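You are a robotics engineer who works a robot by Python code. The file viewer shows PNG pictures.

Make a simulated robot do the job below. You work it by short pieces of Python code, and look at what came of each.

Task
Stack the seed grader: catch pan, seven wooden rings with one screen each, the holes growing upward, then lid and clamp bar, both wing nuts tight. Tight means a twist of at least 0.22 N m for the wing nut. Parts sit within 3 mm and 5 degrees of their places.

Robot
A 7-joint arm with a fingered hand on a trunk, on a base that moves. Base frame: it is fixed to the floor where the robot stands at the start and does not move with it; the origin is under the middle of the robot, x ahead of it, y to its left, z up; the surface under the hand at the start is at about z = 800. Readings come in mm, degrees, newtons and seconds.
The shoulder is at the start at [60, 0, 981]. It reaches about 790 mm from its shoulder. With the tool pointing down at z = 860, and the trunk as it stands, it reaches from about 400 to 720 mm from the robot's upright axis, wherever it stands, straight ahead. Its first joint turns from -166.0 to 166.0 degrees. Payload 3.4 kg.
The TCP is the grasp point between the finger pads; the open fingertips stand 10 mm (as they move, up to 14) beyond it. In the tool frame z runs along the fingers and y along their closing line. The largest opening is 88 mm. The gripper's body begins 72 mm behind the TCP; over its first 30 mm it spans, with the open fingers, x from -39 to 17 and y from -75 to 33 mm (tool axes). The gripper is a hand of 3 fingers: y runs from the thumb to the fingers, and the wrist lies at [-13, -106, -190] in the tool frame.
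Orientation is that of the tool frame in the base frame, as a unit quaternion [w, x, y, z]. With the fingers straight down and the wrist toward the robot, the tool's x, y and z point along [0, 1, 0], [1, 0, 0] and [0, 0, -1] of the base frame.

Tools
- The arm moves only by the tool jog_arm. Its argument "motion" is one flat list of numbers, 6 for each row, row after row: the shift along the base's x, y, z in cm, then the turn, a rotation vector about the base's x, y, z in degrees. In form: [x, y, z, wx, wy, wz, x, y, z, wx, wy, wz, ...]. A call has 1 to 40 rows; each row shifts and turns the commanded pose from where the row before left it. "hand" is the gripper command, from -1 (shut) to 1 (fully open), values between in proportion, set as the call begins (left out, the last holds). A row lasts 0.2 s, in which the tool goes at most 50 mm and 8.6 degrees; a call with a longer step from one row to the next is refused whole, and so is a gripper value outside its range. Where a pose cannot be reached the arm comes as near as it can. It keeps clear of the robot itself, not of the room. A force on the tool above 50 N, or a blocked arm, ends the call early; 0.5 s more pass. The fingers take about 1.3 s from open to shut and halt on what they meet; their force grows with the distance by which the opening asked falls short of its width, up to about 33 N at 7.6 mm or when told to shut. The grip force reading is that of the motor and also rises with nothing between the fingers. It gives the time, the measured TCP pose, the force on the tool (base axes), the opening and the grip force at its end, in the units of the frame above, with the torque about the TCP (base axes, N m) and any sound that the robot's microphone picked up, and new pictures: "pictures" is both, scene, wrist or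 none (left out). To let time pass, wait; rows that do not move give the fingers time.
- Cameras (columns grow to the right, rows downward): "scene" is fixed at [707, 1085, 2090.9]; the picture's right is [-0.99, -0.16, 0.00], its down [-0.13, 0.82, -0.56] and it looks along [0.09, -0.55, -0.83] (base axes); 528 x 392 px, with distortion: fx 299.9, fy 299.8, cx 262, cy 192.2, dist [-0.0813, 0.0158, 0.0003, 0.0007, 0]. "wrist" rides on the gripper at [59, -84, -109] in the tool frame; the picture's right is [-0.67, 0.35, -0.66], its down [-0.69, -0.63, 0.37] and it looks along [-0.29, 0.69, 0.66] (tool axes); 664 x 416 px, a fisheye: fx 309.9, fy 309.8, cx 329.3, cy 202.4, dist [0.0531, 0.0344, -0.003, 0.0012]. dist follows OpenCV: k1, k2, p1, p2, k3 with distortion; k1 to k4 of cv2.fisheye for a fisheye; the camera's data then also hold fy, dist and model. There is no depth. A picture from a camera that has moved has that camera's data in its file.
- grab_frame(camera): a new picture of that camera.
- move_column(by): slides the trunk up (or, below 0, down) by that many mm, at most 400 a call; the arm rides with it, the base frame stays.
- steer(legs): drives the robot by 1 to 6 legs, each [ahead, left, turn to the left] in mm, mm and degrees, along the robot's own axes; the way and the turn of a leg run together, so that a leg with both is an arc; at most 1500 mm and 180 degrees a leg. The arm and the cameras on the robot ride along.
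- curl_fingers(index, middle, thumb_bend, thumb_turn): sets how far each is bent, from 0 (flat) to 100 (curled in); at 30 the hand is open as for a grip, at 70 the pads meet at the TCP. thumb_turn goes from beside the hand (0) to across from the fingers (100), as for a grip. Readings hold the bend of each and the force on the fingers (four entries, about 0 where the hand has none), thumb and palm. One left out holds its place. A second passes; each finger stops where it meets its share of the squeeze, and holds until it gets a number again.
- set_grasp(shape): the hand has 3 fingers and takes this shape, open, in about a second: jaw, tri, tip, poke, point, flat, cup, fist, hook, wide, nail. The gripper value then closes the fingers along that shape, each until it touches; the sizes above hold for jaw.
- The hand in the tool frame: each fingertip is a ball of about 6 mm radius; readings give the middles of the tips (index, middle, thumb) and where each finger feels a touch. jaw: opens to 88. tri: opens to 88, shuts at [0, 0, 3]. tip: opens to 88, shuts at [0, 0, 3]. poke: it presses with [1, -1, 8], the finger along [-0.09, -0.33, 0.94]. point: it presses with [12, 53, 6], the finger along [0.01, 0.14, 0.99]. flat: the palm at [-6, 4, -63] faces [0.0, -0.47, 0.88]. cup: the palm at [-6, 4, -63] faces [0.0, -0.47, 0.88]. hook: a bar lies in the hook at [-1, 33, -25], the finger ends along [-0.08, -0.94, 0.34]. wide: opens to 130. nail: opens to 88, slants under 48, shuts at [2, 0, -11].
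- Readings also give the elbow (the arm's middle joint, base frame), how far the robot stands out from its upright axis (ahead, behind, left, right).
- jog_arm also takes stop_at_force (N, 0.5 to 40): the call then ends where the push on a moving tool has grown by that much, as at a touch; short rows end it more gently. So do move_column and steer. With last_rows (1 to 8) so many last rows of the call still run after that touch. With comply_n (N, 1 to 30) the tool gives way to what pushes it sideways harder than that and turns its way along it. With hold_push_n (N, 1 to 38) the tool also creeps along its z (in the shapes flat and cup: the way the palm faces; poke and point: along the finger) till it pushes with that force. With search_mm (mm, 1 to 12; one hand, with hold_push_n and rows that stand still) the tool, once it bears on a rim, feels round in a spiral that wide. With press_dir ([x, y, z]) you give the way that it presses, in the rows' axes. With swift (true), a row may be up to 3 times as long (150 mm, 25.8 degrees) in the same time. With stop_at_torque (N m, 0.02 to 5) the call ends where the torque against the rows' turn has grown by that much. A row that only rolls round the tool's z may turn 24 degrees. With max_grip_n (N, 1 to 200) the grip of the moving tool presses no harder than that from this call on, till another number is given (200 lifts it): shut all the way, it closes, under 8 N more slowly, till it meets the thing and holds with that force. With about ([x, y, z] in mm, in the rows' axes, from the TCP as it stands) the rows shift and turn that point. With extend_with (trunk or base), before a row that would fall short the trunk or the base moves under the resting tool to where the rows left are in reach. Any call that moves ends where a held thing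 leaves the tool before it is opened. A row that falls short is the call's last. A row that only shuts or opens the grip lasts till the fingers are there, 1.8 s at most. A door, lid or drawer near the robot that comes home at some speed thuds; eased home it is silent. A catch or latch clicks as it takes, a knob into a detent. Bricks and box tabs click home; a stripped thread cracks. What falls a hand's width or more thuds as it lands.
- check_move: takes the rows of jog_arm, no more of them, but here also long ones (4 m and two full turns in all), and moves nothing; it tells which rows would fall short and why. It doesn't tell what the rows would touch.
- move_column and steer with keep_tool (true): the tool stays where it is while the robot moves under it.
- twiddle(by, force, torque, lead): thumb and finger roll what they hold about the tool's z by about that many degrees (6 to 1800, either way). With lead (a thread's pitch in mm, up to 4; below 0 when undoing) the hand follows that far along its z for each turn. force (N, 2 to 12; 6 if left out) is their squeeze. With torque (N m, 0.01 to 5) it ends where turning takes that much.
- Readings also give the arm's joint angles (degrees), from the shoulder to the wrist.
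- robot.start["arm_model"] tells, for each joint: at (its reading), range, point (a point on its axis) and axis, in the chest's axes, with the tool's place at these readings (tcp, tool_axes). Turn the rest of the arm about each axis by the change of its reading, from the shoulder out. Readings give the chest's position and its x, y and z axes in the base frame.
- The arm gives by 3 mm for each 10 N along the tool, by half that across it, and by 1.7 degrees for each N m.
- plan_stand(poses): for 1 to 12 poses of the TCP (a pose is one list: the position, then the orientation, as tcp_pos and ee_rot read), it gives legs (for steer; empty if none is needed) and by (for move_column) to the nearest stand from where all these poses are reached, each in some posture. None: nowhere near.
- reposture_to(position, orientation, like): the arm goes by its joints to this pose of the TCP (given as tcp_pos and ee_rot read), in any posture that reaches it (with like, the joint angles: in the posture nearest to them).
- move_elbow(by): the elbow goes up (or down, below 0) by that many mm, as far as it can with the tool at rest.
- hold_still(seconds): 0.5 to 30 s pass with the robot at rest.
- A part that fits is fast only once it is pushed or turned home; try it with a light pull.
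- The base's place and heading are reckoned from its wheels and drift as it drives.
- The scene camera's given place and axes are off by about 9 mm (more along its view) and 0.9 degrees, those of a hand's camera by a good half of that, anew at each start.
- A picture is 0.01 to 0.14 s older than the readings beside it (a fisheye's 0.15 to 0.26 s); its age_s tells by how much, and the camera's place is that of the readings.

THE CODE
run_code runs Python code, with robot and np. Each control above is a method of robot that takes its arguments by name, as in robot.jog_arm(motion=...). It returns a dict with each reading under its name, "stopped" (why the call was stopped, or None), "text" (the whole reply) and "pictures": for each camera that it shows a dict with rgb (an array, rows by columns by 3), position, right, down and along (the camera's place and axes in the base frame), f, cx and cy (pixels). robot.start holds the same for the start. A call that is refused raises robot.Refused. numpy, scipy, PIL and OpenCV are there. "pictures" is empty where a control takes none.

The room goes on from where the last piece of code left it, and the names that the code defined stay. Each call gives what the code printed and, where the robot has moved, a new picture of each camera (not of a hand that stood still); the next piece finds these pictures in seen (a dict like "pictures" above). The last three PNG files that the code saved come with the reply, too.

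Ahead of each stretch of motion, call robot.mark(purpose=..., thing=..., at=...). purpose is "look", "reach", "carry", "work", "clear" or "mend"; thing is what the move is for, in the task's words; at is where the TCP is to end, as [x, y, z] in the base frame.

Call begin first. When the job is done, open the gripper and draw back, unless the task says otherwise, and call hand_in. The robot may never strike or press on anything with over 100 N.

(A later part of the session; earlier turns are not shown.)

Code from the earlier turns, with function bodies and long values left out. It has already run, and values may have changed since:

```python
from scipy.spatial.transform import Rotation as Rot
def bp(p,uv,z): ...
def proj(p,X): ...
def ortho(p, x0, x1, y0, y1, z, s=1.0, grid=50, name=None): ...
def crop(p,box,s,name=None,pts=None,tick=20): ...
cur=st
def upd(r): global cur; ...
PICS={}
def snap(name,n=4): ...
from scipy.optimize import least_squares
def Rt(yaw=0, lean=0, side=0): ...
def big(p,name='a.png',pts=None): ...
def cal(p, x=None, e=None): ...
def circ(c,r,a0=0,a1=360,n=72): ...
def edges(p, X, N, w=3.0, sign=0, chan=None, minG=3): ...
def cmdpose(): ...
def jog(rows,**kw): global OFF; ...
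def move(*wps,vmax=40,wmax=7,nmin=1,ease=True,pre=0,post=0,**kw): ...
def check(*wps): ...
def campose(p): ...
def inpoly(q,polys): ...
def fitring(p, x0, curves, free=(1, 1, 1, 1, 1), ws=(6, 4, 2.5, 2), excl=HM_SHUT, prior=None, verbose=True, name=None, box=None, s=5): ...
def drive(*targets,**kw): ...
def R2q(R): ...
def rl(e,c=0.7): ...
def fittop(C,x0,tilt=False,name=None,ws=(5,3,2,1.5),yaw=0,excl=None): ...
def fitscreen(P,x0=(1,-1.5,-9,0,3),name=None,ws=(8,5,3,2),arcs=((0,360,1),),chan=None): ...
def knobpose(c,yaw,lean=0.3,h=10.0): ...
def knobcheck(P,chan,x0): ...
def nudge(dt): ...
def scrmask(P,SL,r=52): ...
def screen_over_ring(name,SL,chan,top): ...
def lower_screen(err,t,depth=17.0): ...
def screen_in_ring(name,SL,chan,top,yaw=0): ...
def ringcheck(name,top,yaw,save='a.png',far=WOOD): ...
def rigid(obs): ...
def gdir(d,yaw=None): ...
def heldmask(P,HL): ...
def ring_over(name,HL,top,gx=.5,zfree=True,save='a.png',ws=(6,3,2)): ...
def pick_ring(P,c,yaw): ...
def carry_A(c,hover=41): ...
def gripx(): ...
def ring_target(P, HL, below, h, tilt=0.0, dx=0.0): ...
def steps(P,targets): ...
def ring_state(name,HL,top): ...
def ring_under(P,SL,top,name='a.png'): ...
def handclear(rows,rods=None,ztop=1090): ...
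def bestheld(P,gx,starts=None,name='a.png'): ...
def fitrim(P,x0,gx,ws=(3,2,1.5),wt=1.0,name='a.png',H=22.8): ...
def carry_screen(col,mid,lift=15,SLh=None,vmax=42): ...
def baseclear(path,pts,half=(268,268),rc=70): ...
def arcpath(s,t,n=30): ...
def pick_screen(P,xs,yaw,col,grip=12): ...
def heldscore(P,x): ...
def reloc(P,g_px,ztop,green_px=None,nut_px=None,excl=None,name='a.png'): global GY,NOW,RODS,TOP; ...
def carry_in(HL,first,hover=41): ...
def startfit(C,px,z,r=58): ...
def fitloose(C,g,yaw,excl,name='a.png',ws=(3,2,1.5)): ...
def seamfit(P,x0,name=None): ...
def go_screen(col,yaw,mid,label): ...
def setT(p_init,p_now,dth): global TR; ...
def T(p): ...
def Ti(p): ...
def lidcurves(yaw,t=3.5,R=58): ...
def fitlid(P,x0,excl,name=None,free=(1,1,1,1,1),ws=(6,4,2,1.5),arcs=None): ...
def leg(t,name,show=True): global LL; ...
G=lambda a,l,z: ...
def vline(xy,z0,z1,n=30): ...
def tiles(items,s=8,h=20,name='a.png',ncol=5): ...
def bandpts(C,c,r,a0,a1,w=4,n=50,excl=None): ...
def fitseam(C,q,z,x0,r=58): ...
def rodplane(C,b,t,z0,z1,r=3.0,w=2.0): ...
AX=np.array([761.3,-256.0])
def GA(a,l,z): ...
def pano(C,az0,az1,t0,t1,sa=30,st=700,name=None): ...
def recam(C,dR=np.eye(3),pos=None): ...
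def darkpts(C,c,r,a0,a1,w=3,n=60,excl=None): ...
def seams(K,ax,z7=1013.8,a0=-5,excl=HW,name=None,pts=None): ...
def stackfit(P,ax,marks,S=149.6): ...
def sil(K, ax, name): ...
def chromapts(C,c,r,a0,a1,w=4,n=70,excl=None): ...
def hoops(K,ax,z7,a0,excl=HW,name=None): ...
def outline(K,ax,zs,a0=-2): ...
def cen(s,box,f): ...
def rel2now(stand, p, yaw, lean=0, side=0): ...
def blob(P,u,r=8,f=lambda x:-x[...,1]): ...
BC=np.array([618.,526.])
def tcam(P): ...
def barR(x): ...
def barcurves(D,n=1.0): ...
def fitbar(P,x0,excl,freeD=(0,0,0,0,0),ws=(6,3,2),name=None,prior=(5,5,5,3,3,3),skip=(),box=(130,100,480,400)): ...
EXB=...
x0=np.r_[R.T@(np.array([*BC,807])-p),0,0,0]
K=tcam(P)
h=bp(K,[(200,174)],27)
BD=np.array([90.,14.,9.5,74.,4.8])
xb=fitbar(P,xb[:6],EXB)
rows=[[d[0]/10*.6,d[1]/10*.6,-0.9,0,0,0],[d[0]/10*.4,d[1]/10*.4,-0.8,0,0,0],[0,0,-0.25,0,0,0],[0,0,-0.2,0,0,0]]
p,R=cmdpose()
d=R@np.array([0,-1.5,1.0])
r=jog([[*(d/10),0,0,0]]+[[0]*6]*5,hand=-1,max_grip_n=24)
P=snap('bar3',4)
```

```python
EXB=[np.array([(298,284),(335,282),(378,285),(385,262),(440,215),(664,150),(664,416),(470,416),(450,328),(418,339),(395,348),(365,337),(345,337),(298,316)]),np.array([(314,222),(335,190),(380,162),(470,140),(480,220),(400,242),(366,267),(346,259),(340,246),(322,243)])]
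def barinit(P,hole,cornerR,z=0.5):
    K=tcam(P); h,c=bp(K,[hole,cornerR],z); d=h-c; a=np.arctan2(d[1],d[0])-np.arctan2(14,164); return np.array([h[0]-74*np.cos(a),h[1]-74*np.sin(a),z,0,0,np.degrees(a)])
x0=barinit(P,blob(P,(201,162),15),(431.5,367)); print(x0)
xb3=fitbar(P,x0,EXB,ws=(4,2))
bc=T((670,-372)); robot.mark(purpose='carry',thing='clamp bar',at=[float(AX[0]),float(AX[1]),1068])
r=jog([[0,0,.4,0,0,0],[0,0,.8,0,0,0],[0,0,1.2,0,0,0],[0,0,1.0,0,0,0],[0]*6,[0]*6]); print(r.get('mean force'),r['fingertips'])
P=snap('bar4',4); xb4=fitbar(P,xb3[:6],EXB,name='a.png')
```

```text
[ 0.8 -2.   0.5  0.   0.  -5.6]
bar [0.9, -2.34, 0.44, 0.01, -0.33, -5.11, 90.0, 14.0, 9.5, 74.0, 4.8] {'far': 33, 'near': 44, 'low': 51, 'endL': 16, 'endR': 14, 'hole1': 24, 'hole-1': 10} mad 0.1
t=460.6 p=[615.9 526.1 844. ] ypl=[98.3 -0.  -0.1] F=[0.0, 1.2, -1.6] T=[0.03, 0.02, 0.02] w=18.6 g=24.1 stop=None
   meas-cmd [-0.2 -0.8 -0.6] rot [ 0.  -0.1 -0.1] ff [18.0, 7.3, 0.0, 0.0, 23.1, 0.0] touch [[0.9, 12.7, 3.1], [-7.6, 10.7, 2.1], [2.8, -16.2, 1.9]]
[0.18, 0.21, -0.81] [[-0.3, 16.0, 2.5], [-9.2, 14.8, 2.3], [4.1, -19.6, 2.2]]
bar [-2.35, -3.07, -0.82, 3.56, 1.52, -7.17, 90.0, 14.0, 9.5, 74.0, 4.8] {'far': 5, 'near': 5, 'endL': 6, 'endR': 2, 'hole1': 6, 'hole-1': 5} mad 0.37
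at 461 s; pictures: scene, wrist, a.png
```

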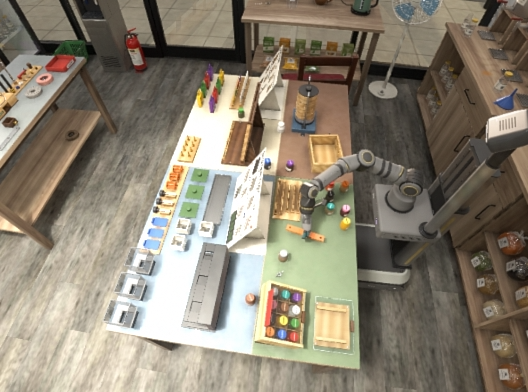

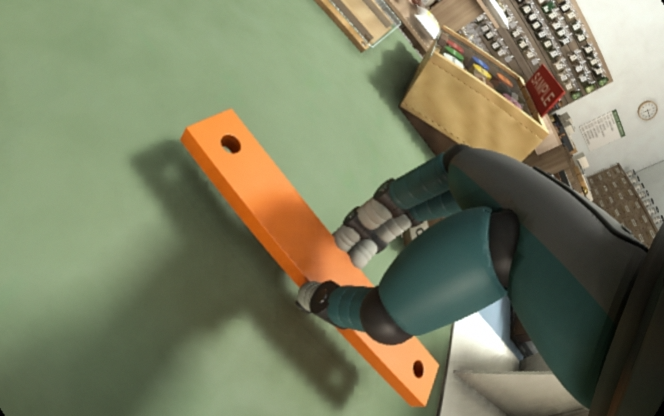

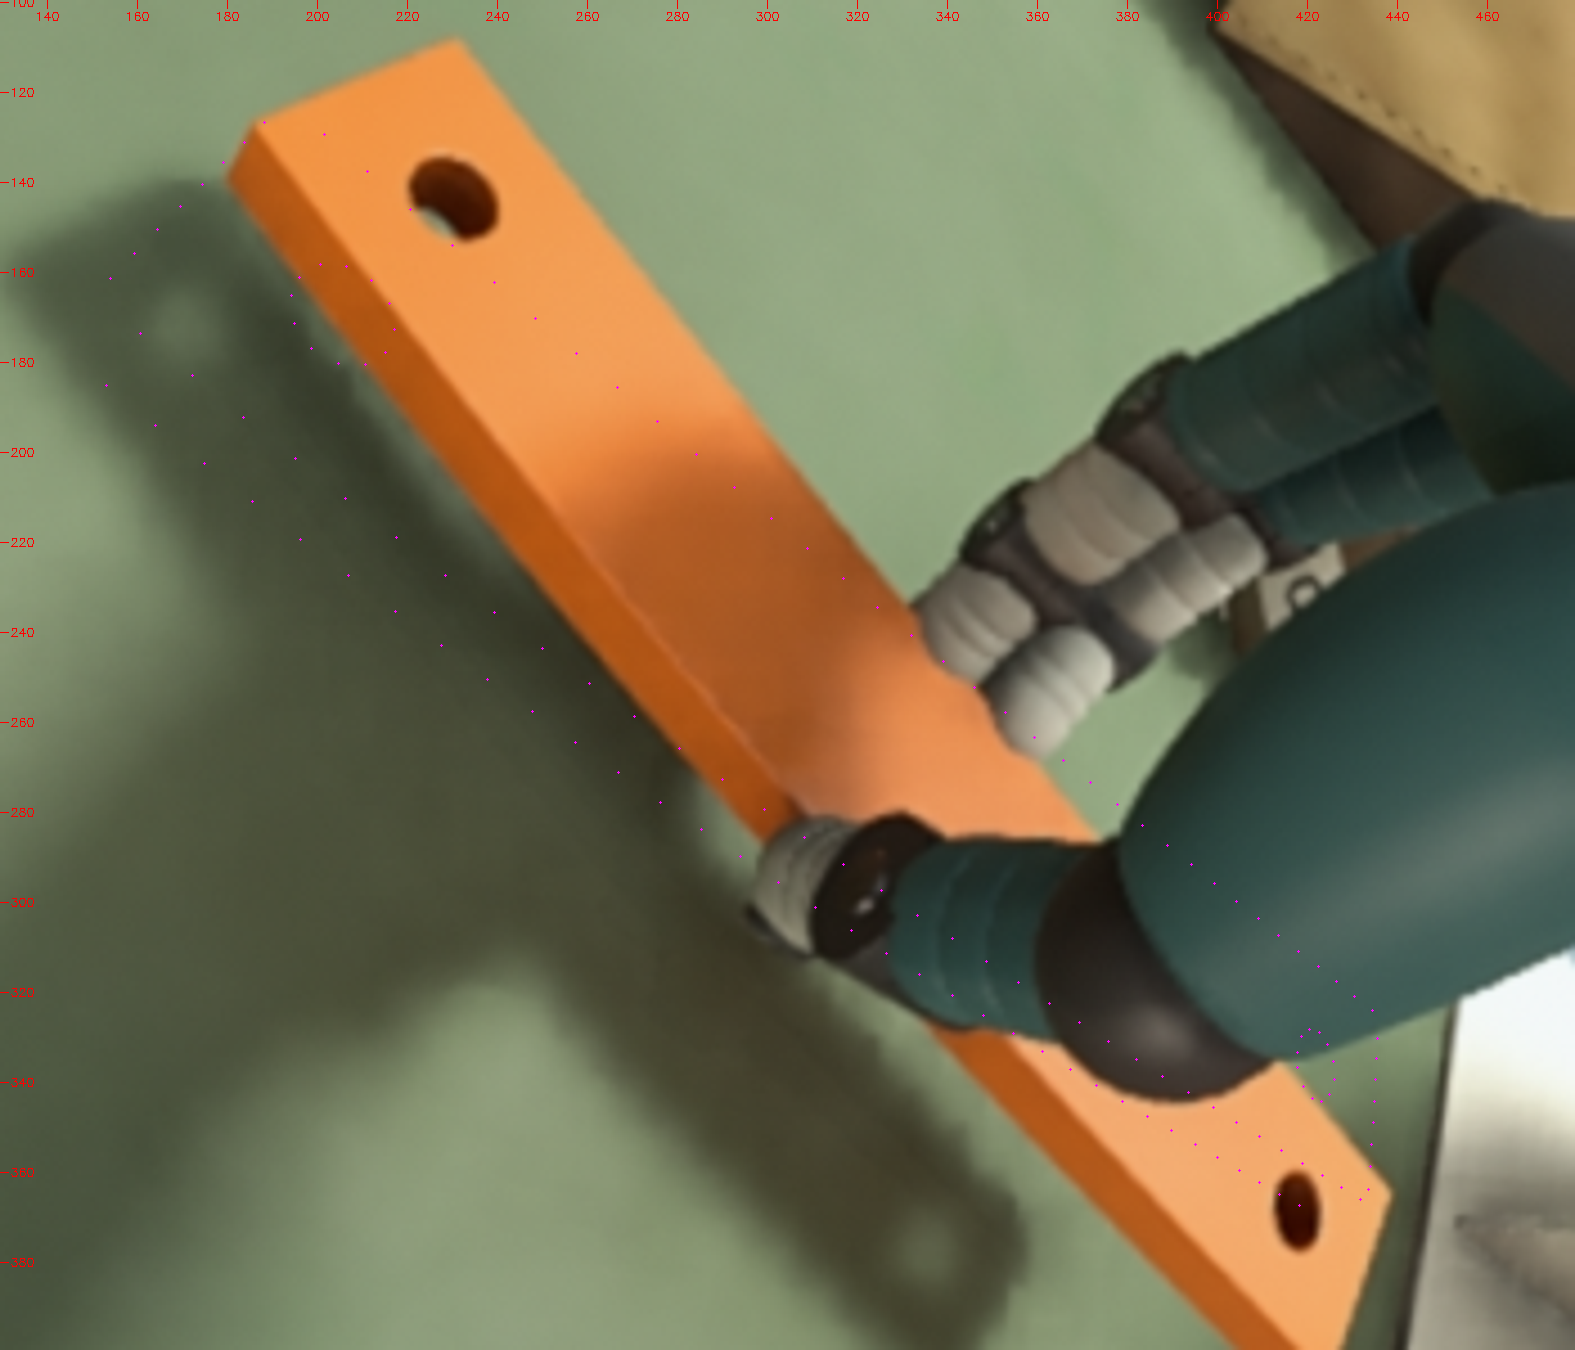

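```python
EXB=[np.array([(292,277),(335,276),(378,282),(385,262),(440,215),(664,150),(664,416),(470,416),(450,328),(418,339),(395,348),(365,337),(345,337),(292,316)]),np.array([(314,222),(335,190),(380,162),(470,140),(480,220),(400,242),(366,271),(346,262),(340,252),(322,243)])]
def barinit2(P,hL,hR,z=0.5):
    K=tcam(P); a,b=bp(K,[hL,hR],z); d=a-b; return np.array([*(a+b)/2,0,0,np.degrees(np.arctan2(d[1],d[0]))])
xb4=fitbar(P,barinit2(P,(230,144),(418,369)),EXB,ws=(5,3,2))
r=jog([[0,0,0,0,0,0]]*4,hand=-1,max_grip_n=14); print(r['fingertips'])
P=snap('bar5',4); big(P)
```

```text
bar [0.09, -2.17, 0.61, 0.37, -3.07, 11.03, 90.0, 14.0, 9.5, 74.0, 4.8] {'far': 40, 'near': 55, 'low': 55, 'endL': 16, 'endR': 16, 'hole1': 22, 'hole-1': 24} mad 0.09
t=461.7 p=[615.9 526.1 844. ] ypl=[98.4 -0.   0. ] F=[-0.7, -0.5, -1.3] T=[0.01, 0.02, 0.01] w=19.8 g=14.0 stop=None
   meas-cmd [-0.2 -0.8 -0.6] rot [ 0.  0. -0.] ff [10.1, 4.5, 0.1, 0.1, 14.4, 0.0] touch [[5.0, 12.5, 3.4], [-9.2, 12.2, 3.1], [-1.9, -16.2, 1.8]]
[[4.6, 14.5, 2.9], [-9.0, 16.9, 3.1], [-2.2, -19.7, 1.6]]
at 462 s; pictures: scene, wrist, a.png
```

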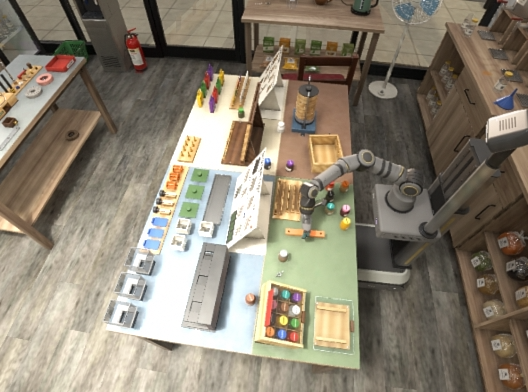

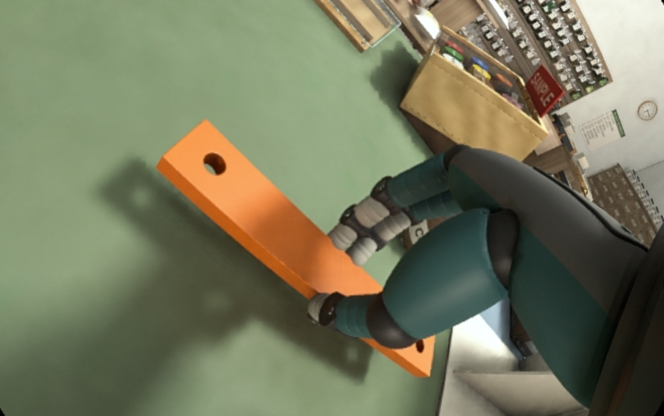

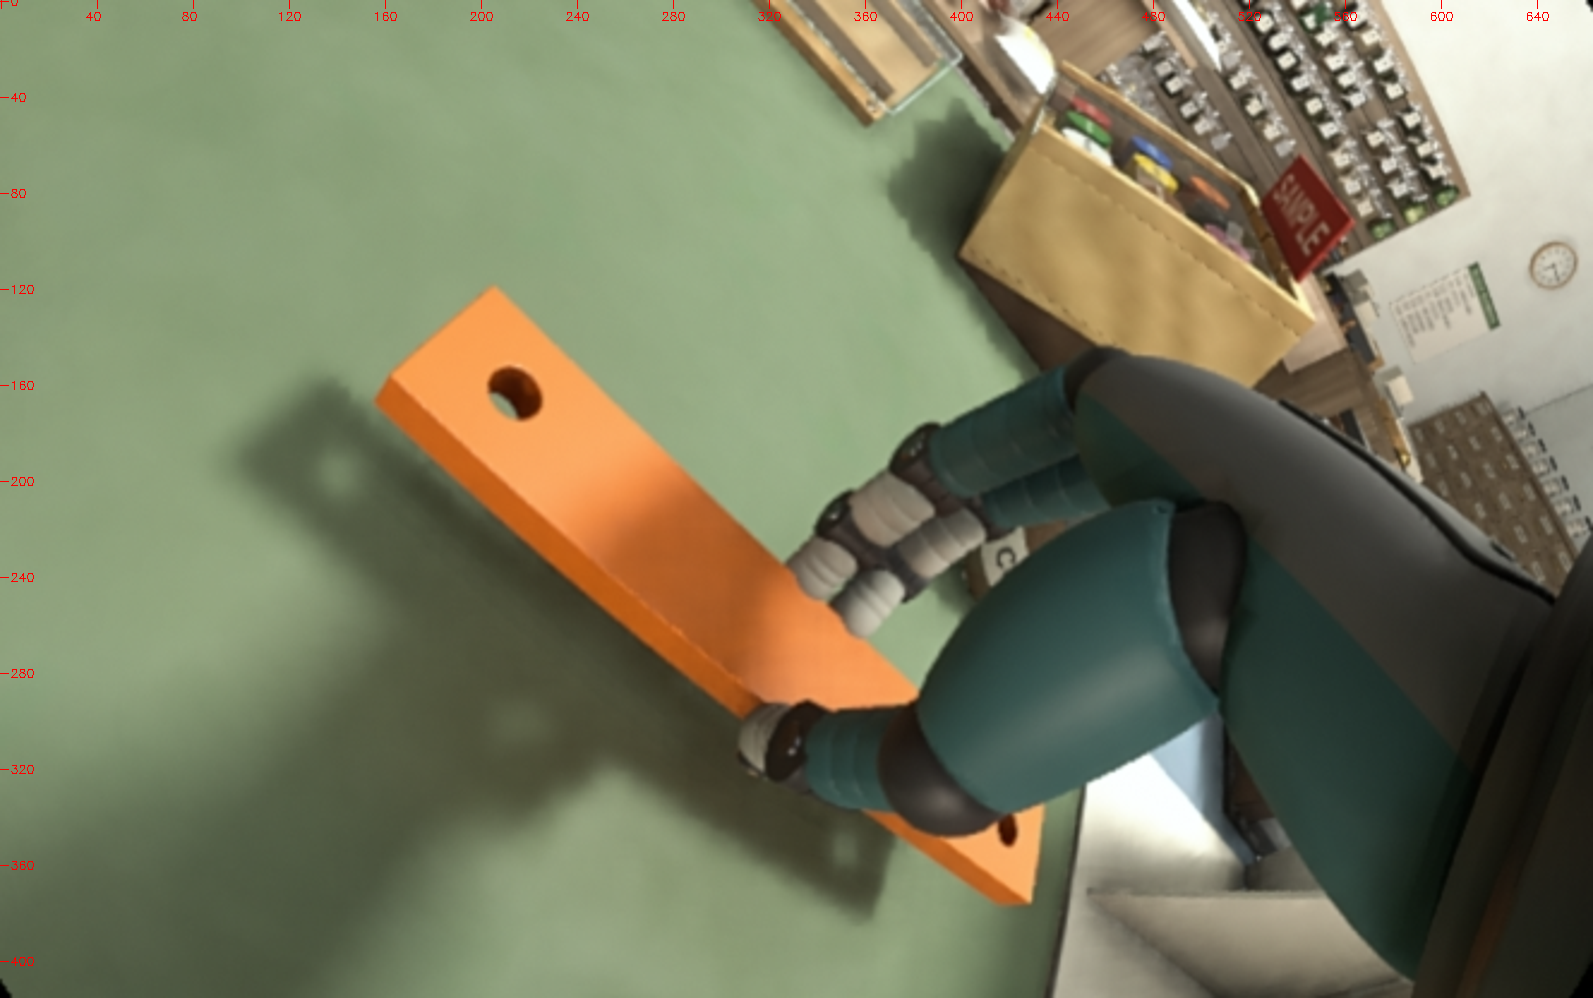

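```python
EXB=[np.array([(302,290),(335,288),(378,290),(385,262),(440,215),(664,150),(664,416),(470,416),(450,328),(418,339),(398,351),(365,340),(345,340),(302,326)]),np.array([(320,226),(338,195),(380,165),(470,140),(480,220),(400,242),(366,269),(346,261),(340,252),(324,245)])]
xb5=fitbar(P,barinit2(P,(214.5,163.5),(419.5,345.5)),EXB,ws=(5,3,2))
bx,by,bh=cur['robot x, y, heading']
tp=np.array([bx,by,0])+gdir([425,40,1112],bh)
wps=[(np.array([612,515,930.]),Rt(92,0)),(np.array([585,410,1050.]),Rt(55,0)),(tp,Rt(bh,0))]
check(*wps)
r=move(*wps,vmax=36,wmax=6,post=2); print(r['joint angles'],r['fingertips'])
P=snap('bar6',4); xb6=fitbar(P,xb5[:6],EXB,name='a.png')
```

```text
bar [-3.3, -2.38, 0.84, 1.69, 1.52, -2.98, 90.0, 14.0, 9.5, 74.0, 4.8] {'far': 35, 'near': 47, 'low': 53, 'endL': 16, 'endR': 16, 'hole1': 24, 'hole-1': 19} mad 0.13
every row is in reach
fingertips at the last pose, as now bent (base frame): [[549.0, 300.0, 1110.0], [552.0, 286.0, 1110.0], [515.0, 288.0, 1111.0]]
t=466.6 p=[ 534.9  292.4 1113.3] ypl=[8.4 0.  0.2] F=[-0.2, 0.6, -0.8] T=[0.0, 0.03, -0.01] w=20.3 g=14.3 stop=None
   meas-cmd [-0. -1.  1.] rot [0.2 0.  0.3] ff [10.4, 3.6, 0.0, 0.0, 14.0, 0.1] touch [[4.5, 12.1, 4.1], [-9.3, 12.0, 2.8], [-0.2, -15.6, 2.5]]
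[-70.0, -27.6, -43.2, 100.1, -35.7, 67.1, 28.7] [[4.0, 15.0, 4.6], [-9.0, 16.9, 3.1], [-0.5, -20.5, 3.6]]
bar [-2.04, -2.09, 0.35, 1.19, 0.61, 1.01, 90.0, 14.0, 9.5, 74.0, 4.8] {'far': 21, 'near': 18, 'low': 26, 'endL': 16, 'endR': 15, 'hole1': 10, 'hole-1': 8} mad 0.24
at 467 s; pictures: scene, wrist, a.png
```

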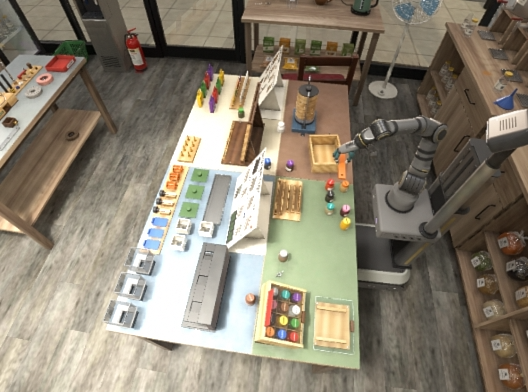

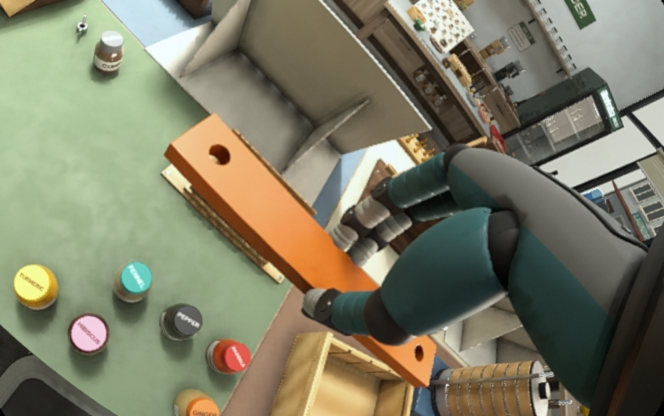

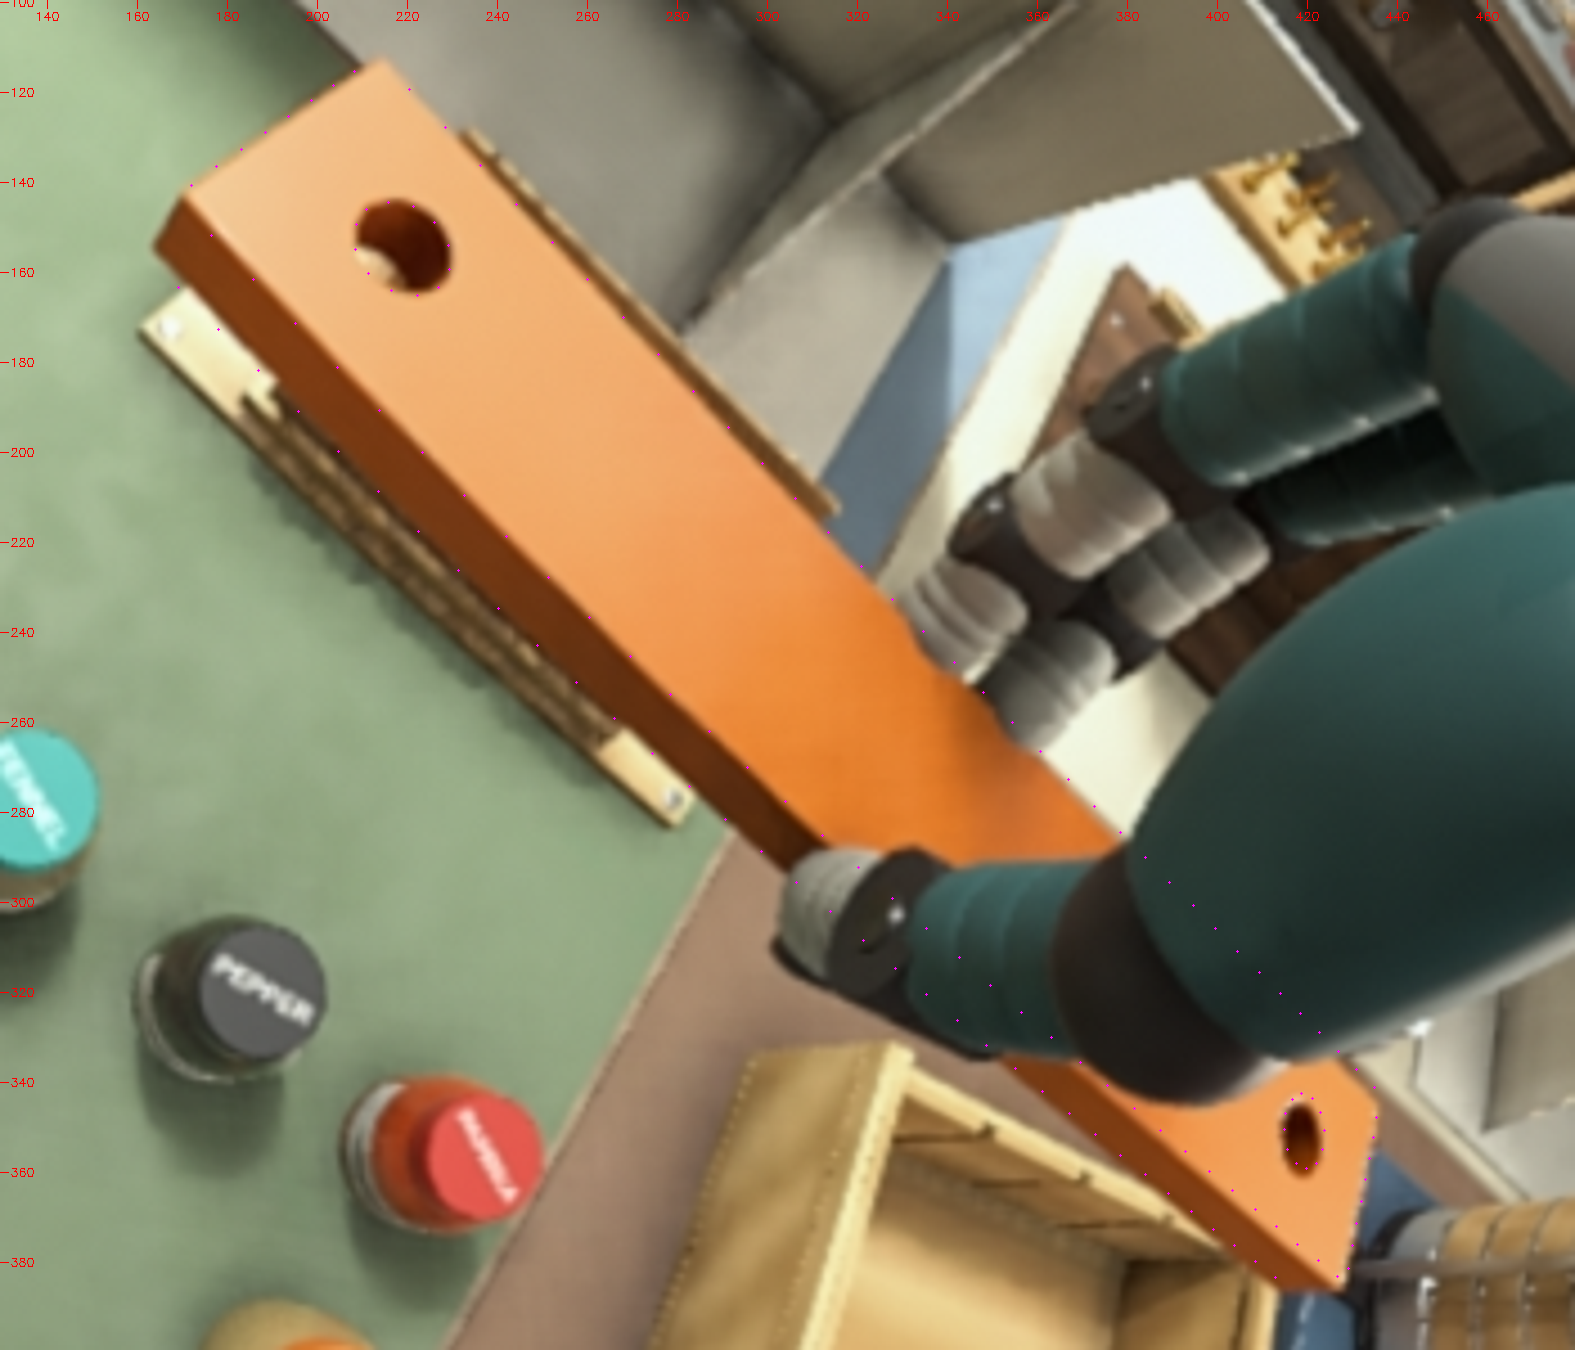

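```python
def yawrange(a,l,z,lean=0):
    bx,by,bh=cur['robot x, y, heading']; p0,Ra=cmdpose(); t=np.array([bx,by,0])+gdir([a,l,z],bh); out=[]
    for sg in (1,-1):
        rows=[[*((t-p0)/10),*Rot.from_matrix(Rt(bh,lean)@Ra.T).as_rotvec(degrees=True)]]+[[0,0,0,0,0,sg*10]]*20
        r=robot.check_move(motion=[float(x) for x in np.ravel(rows)]); out.append(r['text'].split('\n')[0][:150])
    print((a,l,z),out)
for a,l in [(530,75),(530,-75),(575,110),(575,-36),(610,110),(610,-36)]:
    yawrange(a,l,1090)
```

```text
(530, 75, 1090) ['would fall short: row 11, 12, 13, 14, 15, 16, 17, 18, 19, 20, 21 (row 11: joint 6 at its end (1 is at the shoulder); short by 1.0 mm and 9.0 degrees; ', 'would fall short: row 10, 11, 12, 13, 14, 15, 16, 17, 18, 19, 20, 21 (row 10: joint 6 at its end (1 is at the shoulder); short by 1.0 mm and 4.0 degre']
(530, -75, 1090) ['would fall short: row 9, 10, 11, 12, 13, 14, 15, 16, 17, 18, 19, 20, 21 (row 9: joint 6 at its end (1 is at the shoulder); short by 2.0 mm and 7.0 deg', 'would fall short: row 12, 13, 14, 15, 16, 17, 18, 19, 20, 21 (row 12: joint 6 at its end (1 is at the shoulder); short by 2.0 mm and 5.0 degrees; no c']
(575, 110, 1090) ['would fall short: row 8, 9, 10, 11, 12, 13, 14, 15, 16, 17, 18, 19, 20, 21 (row 8: the arm is stretched; short by 1.0 mm and 3.0 degrees; no clear pos', 'would fall short: row 8, 9, 10, 11, 12, 13, 14, 15, 16, 17, 18, 19, 20, 21 (row 8: the arm is stretched; short by 3.0 mm and 12.0 degrees; no clear po']
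(575, -36, 1090) ['would fall short: row 7, 8, 9, 10, 11, 12, 13, 14, 15, 16, 17, 18, 19, 20, 21 (row 7: the arm is stretched; short by 1.0 mm and 4.0 degrees; no clear ', 'would fall short: row 10, 11, 12, 13, 14, 15, 16, 17, 18, 19, 20, 21 (row 10: the arm is stretched; short by 3.0 mm and 10.0 degrees; no clear posture']
(610, 110, 1090) ['would fall short: row 6, 7, 8, 9, 10, 11, 12, 13, 14, 15, 16, 17, 18, 19, 20, 21 (row 6: the arm is stretched; short by 2.0 mm and 4.0 degrees; no cle', 'would fall short: row 6, 7, 8, 9, 10, 11, 12, 13, 14, 15, 16, 17, 18, 19, 20, 21 (row 6: the arm is stretched; short by 3.0 mm and 12.0 degrees; no cl']
(610, -36, 1090) ['would fall short: row 6, 7, 8, 9, 10, 11, 12, 13, 14, 15, 16, 17, 18, 19, 20, 21 (row 6: the arm is stretched; short by 4.0 mm and 12.0 degrees; no cl', 'would fall short: row 8, 9, 10, 11, 12, 13, 14, 15, 16, 17, 18, 19, 20, 21 (row 8: the arm is stretched; short by 2.0 mm and 11.0 degrees; no clear po']
at 467 s; pictures: scene, wrist
```

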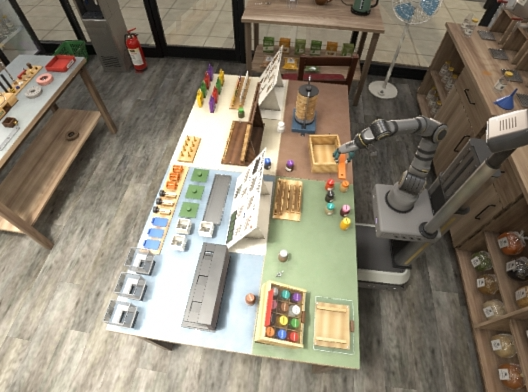

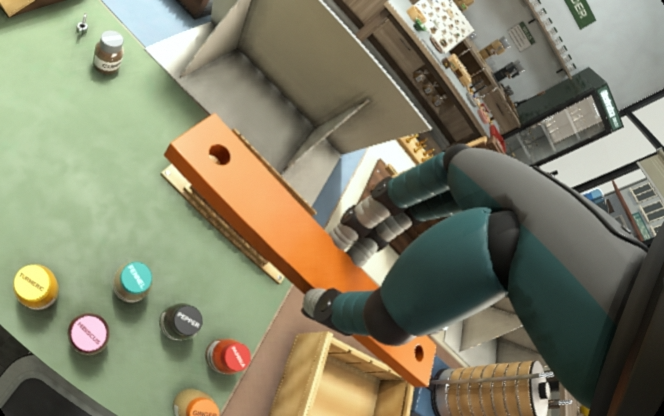

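```python
tiles([('sq4',(196,229))],h=30,s=14,ncol=1,name='a.png')
Ca,Cb,Cc=cal(PICS['sq0']),cal(PICS['sq1']),cal(PICS['sq4'])
print(Ca['position'],Cb['position'],Cc['position'])
for z in (810,812,814): print('hub',z,bp(Ca,[(94.6,235.2)],z),bp(Cb,[(71.7,255.7)],z),bp(Cc,[(195.7,228.8)],z))
for z in (820,823,826):
    A=bp(Cb,[(34.8,238.0),(110,261)],z); B=bp(Cb,[(46.8,241.7),(98.5,257.8)],z); d=A[0]-A[1]; print('wing tips',z,A.mean(0).round(1),np.linalg.norm(d).round(1),np.degrees(np.arctan2(d[1],d[0])).round(1),'inner',np.linalg.norm(B[0]-B[1]).round(1))
ortho(Cb,555,615,-210,-150,812,s=14,grid=10,name='b.png'); ortho(Cb,555,615,-210,-150,823,s=14,grid=10,name='c.png');
for a,l in [(555,75),(555,-75)]: yawrange(a,l,1090); yawrange(a,l,955)
```

```text
[ 507.2 -225.2 1017.3] [ 530.5 -221.  1008.6] [ 475.8 -275.1 1114. ]
hub 810 [ 583.7 -177.7  810. ] [ 584.8 -177.6  810. ] [ 583.2 -177.6  810. ]
hub 812 [ 583.  -178.1  812. ] [ 584.3 -178.   812. ] [ 582.5 -178.3  812. ]
hub 814 [ 582.3 -178.6  814. ] [ 583.8 -178.5  814. ] [ 581.8 -178.9  814. ]
wing tips 820 [ 584.8 -177.7  820. ] 43.7 125.2 inner 30.0
wing tips 823 [ 583.9 -178.4  823. ] 43.0 125.2 inner 29.6
wing tips 826 [ 583.  -179.1  826. ] 42.3 125.2 inner 29.1
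(555, 75, 1090) ['would fall short: row 10, 11, 12, 13, 14, 15, 16, 17, 18, 19, 20, 21 (row 10: the arm is stretched; short by 2.0 mm and 12.0 degrees; no clear posture', 'would fall short: row 9, 10, 11, 12, 13, 14, 15, 16, 17, 18, 19, 20, 21 (row 9: joint 6 at its end (1 is at the shoulder); short by 2.0 mm and 5.0 deg']
(555, 75, 955) ['would fall short: row 13, 14, 15, 16, 17, 18, 19, 20, 21 (row 13: joint 6 at its end (1 is at the shoulder); short by 2.0 mm and 6.0 degrees; no clear', 'would fall short: row 13, 14, 15, 16, 17, 18, 19, 20, 21 (row 13: joint 6 at its end (1 is at the shoulder); short by 1.0 mm and 11.0 degrees; no clea']
(555, -75, 1090) ['would fall short: row 8, 9, 10, 11, 12, 13, 14, 15, 16, 17, 18, 19, 20, 21 (row 8: the arm is stretched; short by 2.0 mm and 10.0 degrees; no clear po', 'would fall short: row 11, 12, 13, 14, 15, 16, 17, 18, 19, 20, 21 (row 11: joint 6 at its end (1 is at the shoulder); short by 2.0 mm and 7.0 degrees; ']
(555, -75, 955) ['would fall short: row 11, 12, 13, 14, 15, 16, 17, 18, 19, 20, 21 (row 11: joint 6 at its end (1 is at the shoulder); short by 2.0 mm and 5.0 degrees; ', 'would fall short: row 14, 15, 16, 17, 18, 19, 20, 21 (row 14: joint 6 at its end (1 is at the shoulder); short by 1.0 mm and 4.0 degrees; no clear pos']
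at 467 s; pictures: scene, wrist, a.png, b.png, c.png
```

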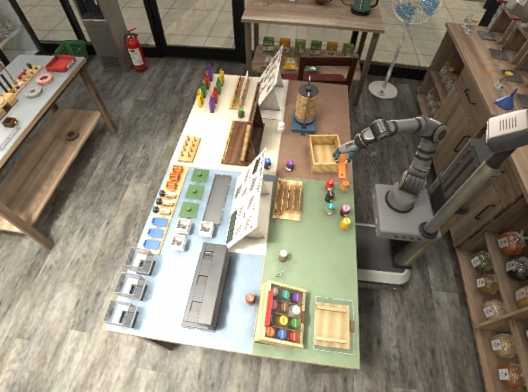

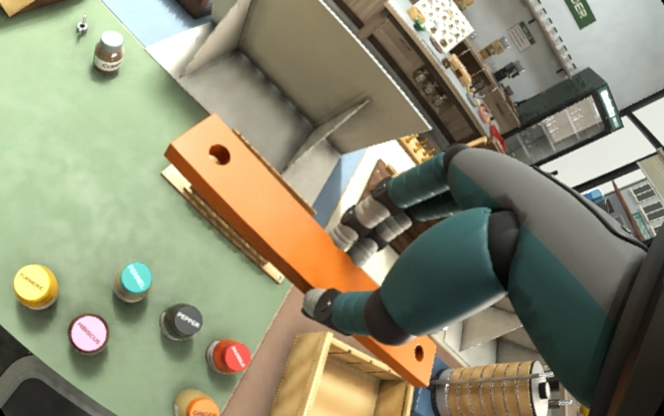

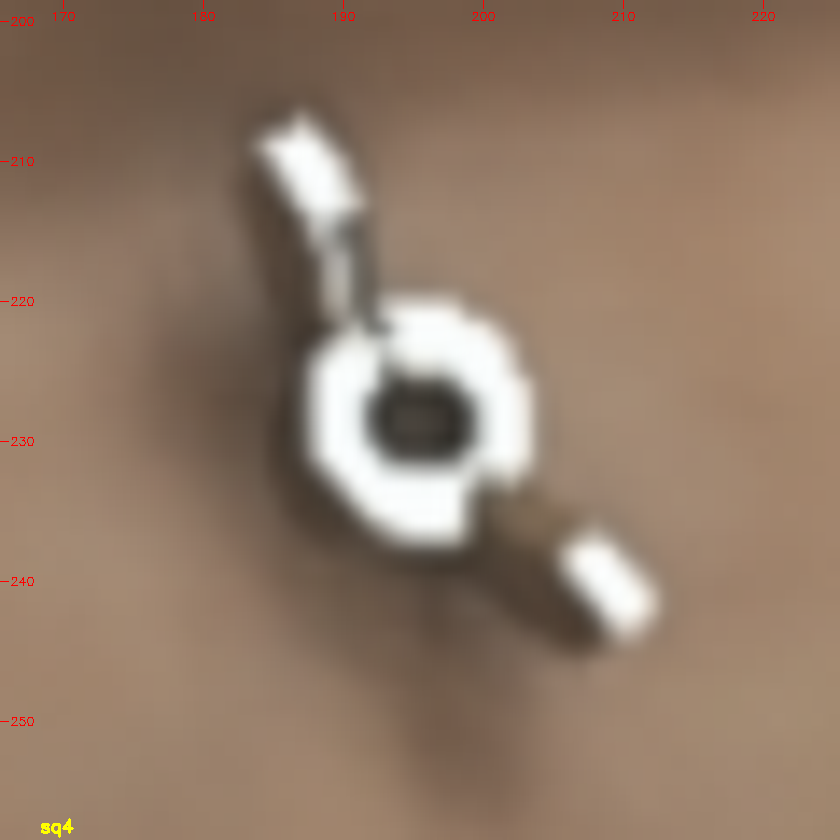

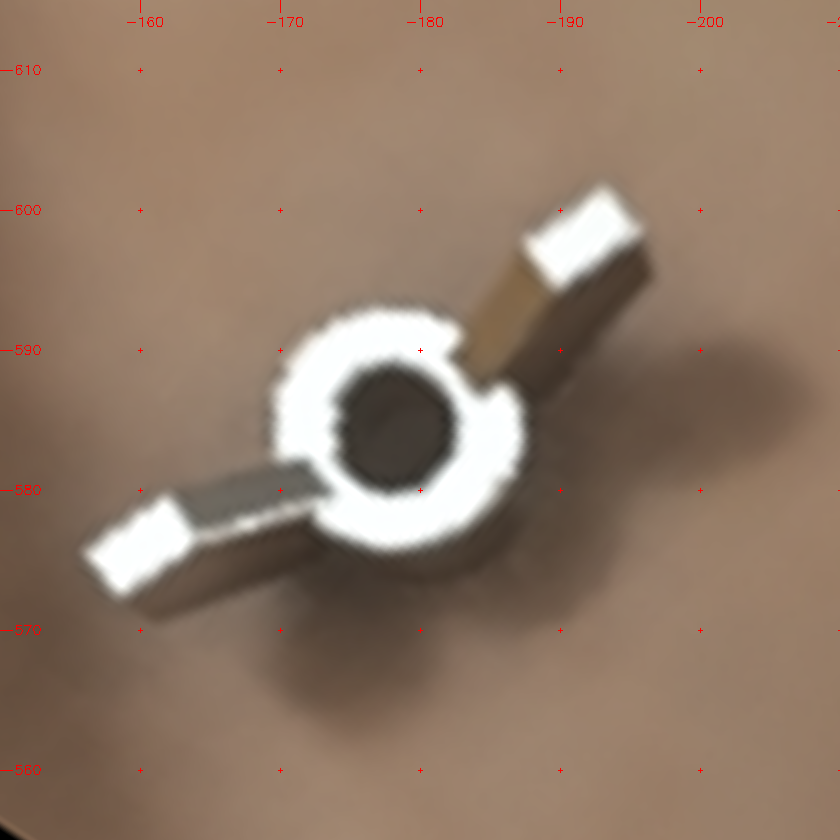

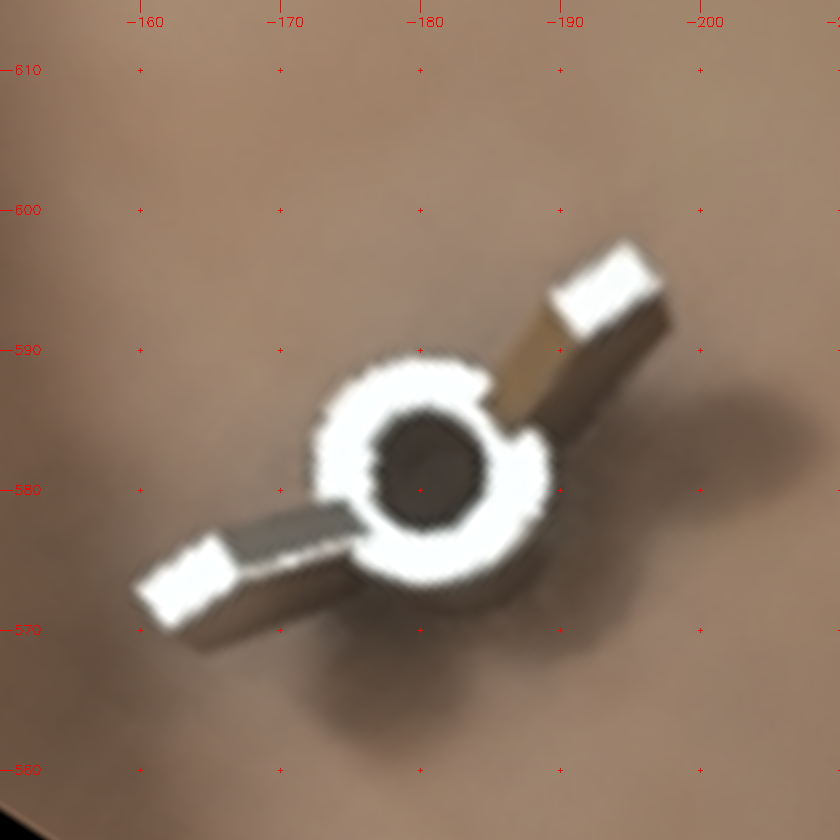

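```python
print('old T',T((603,431)),T((670,-372)),'nut2 table',Ti((584,-178)))
NUT2T=Ti((584,-178)); AXT=Ti(AX)
crop(PICS['bar6'],(400,330,620,416),7,'a.png',tick=10)
C6=cal(PICS['bar6']); print('pred',proj(C6,[[*(AX+gdir([0,74,0])[:2]),1087.5],[*AX,1058]]).round(1))
setT((603,431),(618,526),6.9); g=T(AXT); print('new',g,proj(C6,[[*(g+gdir([0,74,0])[:2]),1087.5],[*g,1058]]).round(1))
```

```text
old T [605.8 535. ] [ 756.3 -256.6] nut2 table [ 506.8 -275.8]
pred [[552.  378.4]
 [545.7 394.6]]
new [ 785.9 -262.4] [[552.9 367.7]
 [546.8 384.5]]
at 467 s; pictures: a.png
```

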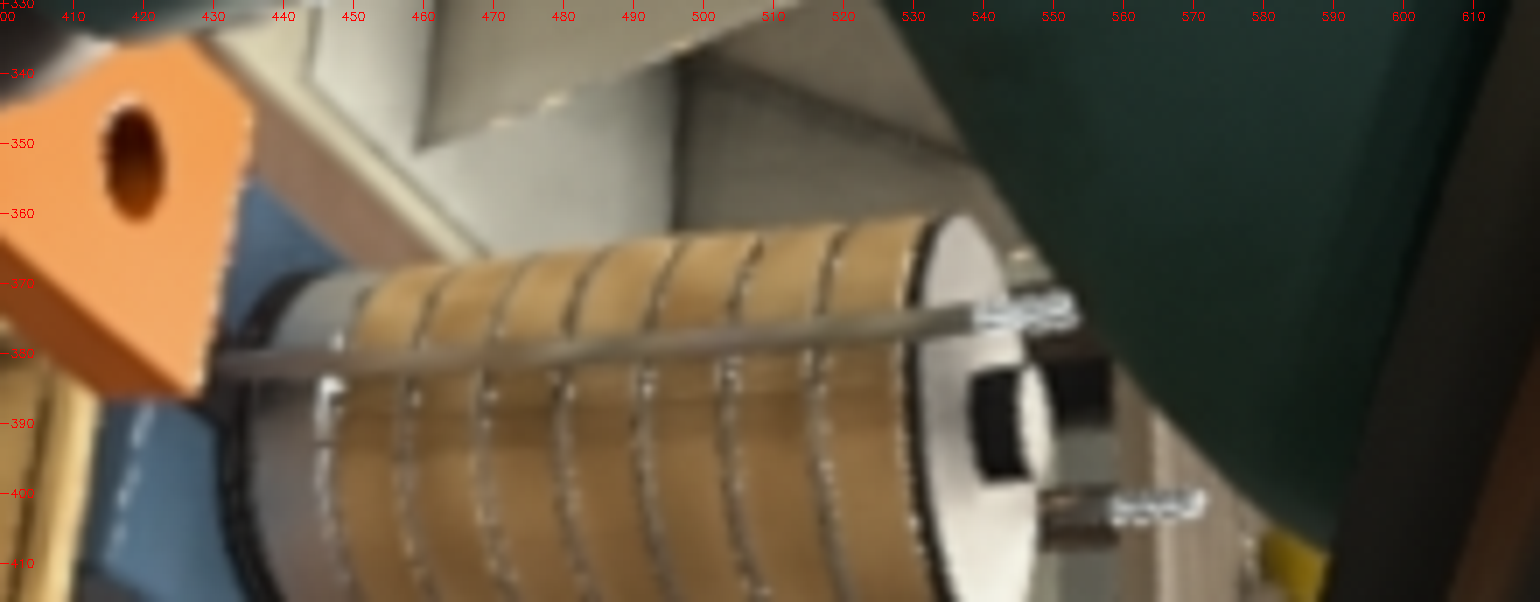

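```python
setT(AXT,(771.5,-258.6),6.7)
robot.mark(purpose='carry',thing='clamp bar',at=[771.5,-258.6,1068])
r=drive(T((95,-390,1.4)))
upd(robot.hold_still(seconds=0.5))
P=snap('bar7',6); big(P); print(cur['robot x, y, heading'],cur['fingertips'])
```

```text
[[1.4, -543.0, 0.0]]
t=470.0 p=[ 615.6 -249.5 1112.5] ypl=[8.5 0.  0.2] F=[0.1, 0.3, -1.9] T=[0.05, 0.03, 0.0] w=20.0 g=13.9 stop=None
   base [198.4, -350.7, 8.3] [475.0, 270.0, 280.0, 277.0] [-70.1, -27.5, -43.2, 100.1, -35.7, 67.0, 28.7]
[198.3, -350.6, 8.3] [[4.0, 15.0, 4.6], [-11.3, 15.8, 3.0], [-0.5, -20.5, 3.6]]
at 471 s; pictures: scene, wrist, a.png
```

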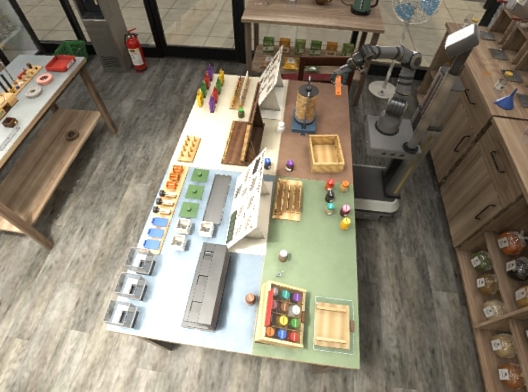

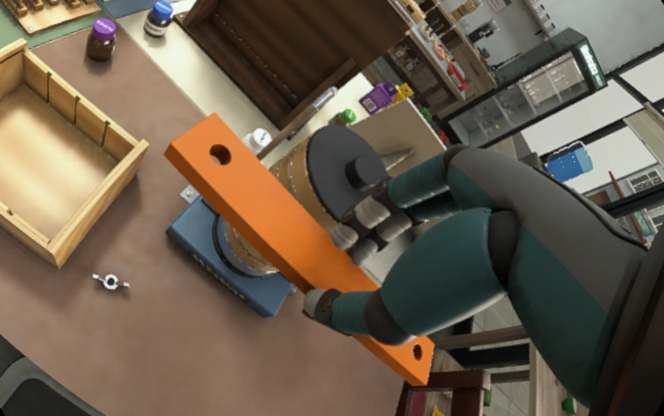

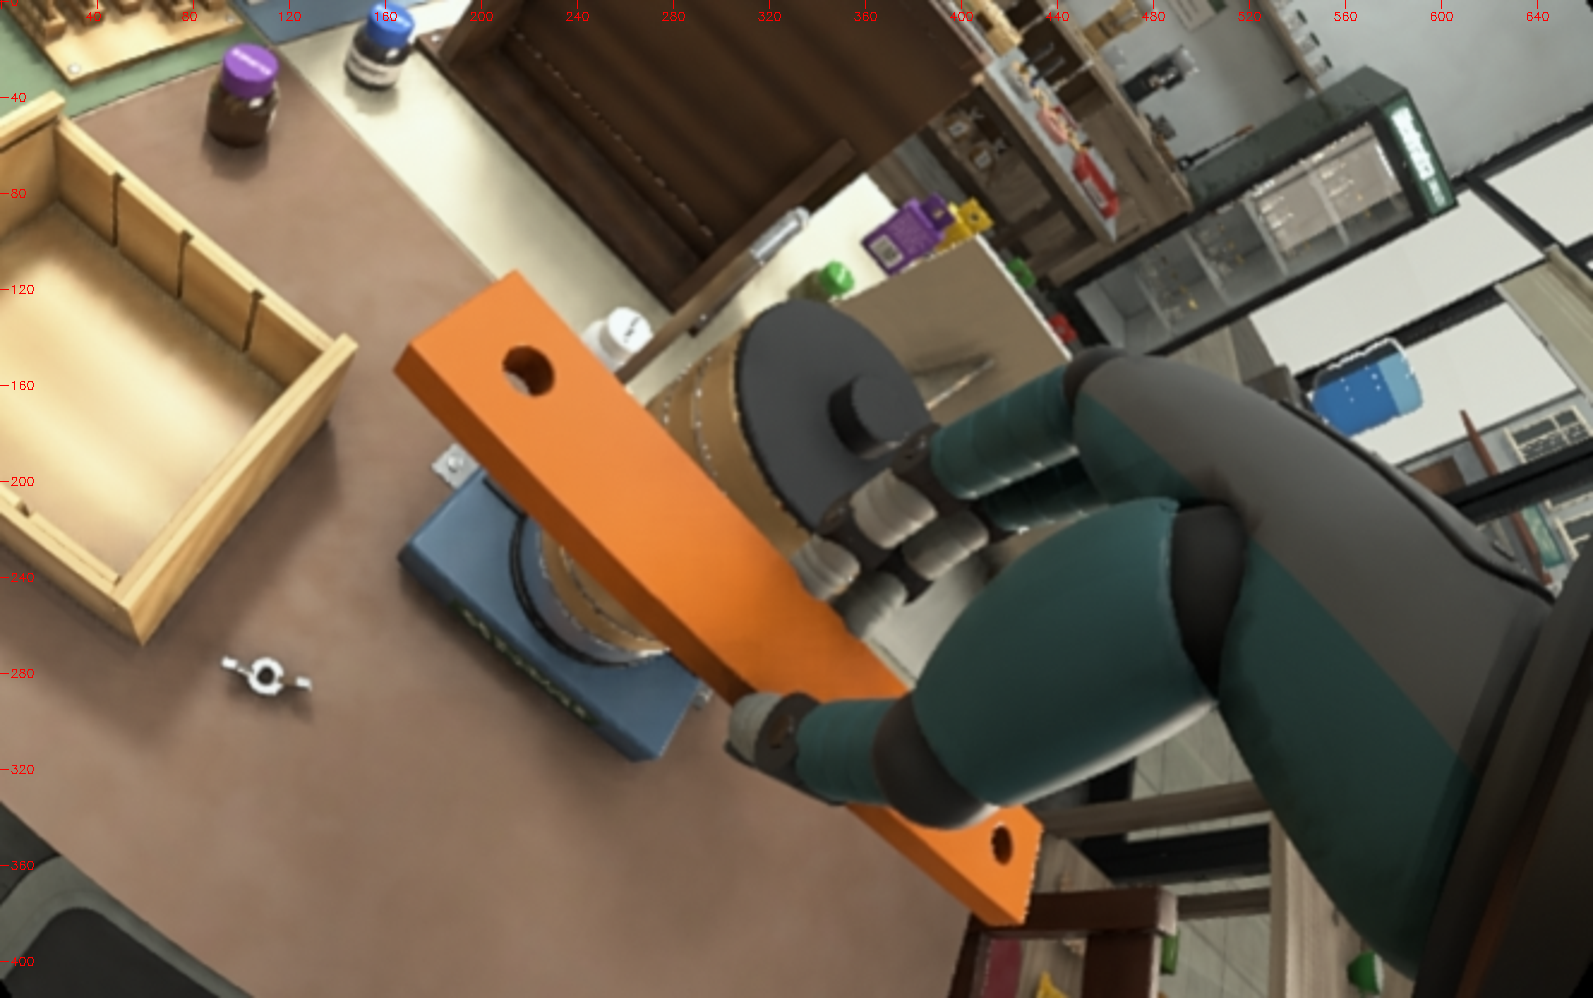

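```python
C=cal(P)
xb7=fitbar(P,barinit2(P,(220,154),(417.5,351.5)),EXB,ws=(5,3,2))
Lt=bp(C,[(334.2,89.6)],1087.5); print('L top',Lt)
EX7=[np.array([(322,226),(338,195),(380,165),(470,140),(480,220),(400,242),(366,269)])]
c=bp(C,[(361,171)],1058); print('knob',c)
xl=fitring(C,[*c[:2],1043.5,0,0],[(58,0,0,130,1),(58,-5,105,190,1)],free=(1,1,1,0,0),excl=EX7,ws=(5,3,2),name='a.png')
print('nut',bp(C,[(110.7,281.3)],812))
e=bp(C,[(166.5,236),(266,315.5)],800); d=e[0]-e[1]; print('front edge heading',np.degrees(np.arctan2(d[1],d[0]))-90)
tiles([(P,(330,95))],h=25,s=14,ncol=1,name='b.png')
```

```text
bar [-2.14, -2.0, 1.08, 1.5, 1.11, 1.41, 90.0, 14.0, 9.5, 74.0, 4.8] {'far': 38, 'near': 53, 'low': 53, 'endL': 16, 'endR': 16, 'hole1': 22, 'hole-1': 24} mad 0.13
L top [ 759.1 -175.4 1087.5]
knob [ 760.9 -247.4 1058. ]
ring [ 749.3 -250.9 1056.     0.     0. ] n [44, 3] mad 0.2
nut [ 587.3 -173.2  812. ]
front edge heading 10.057811823787546
at 471 s; pictures: a.png, b.png
```

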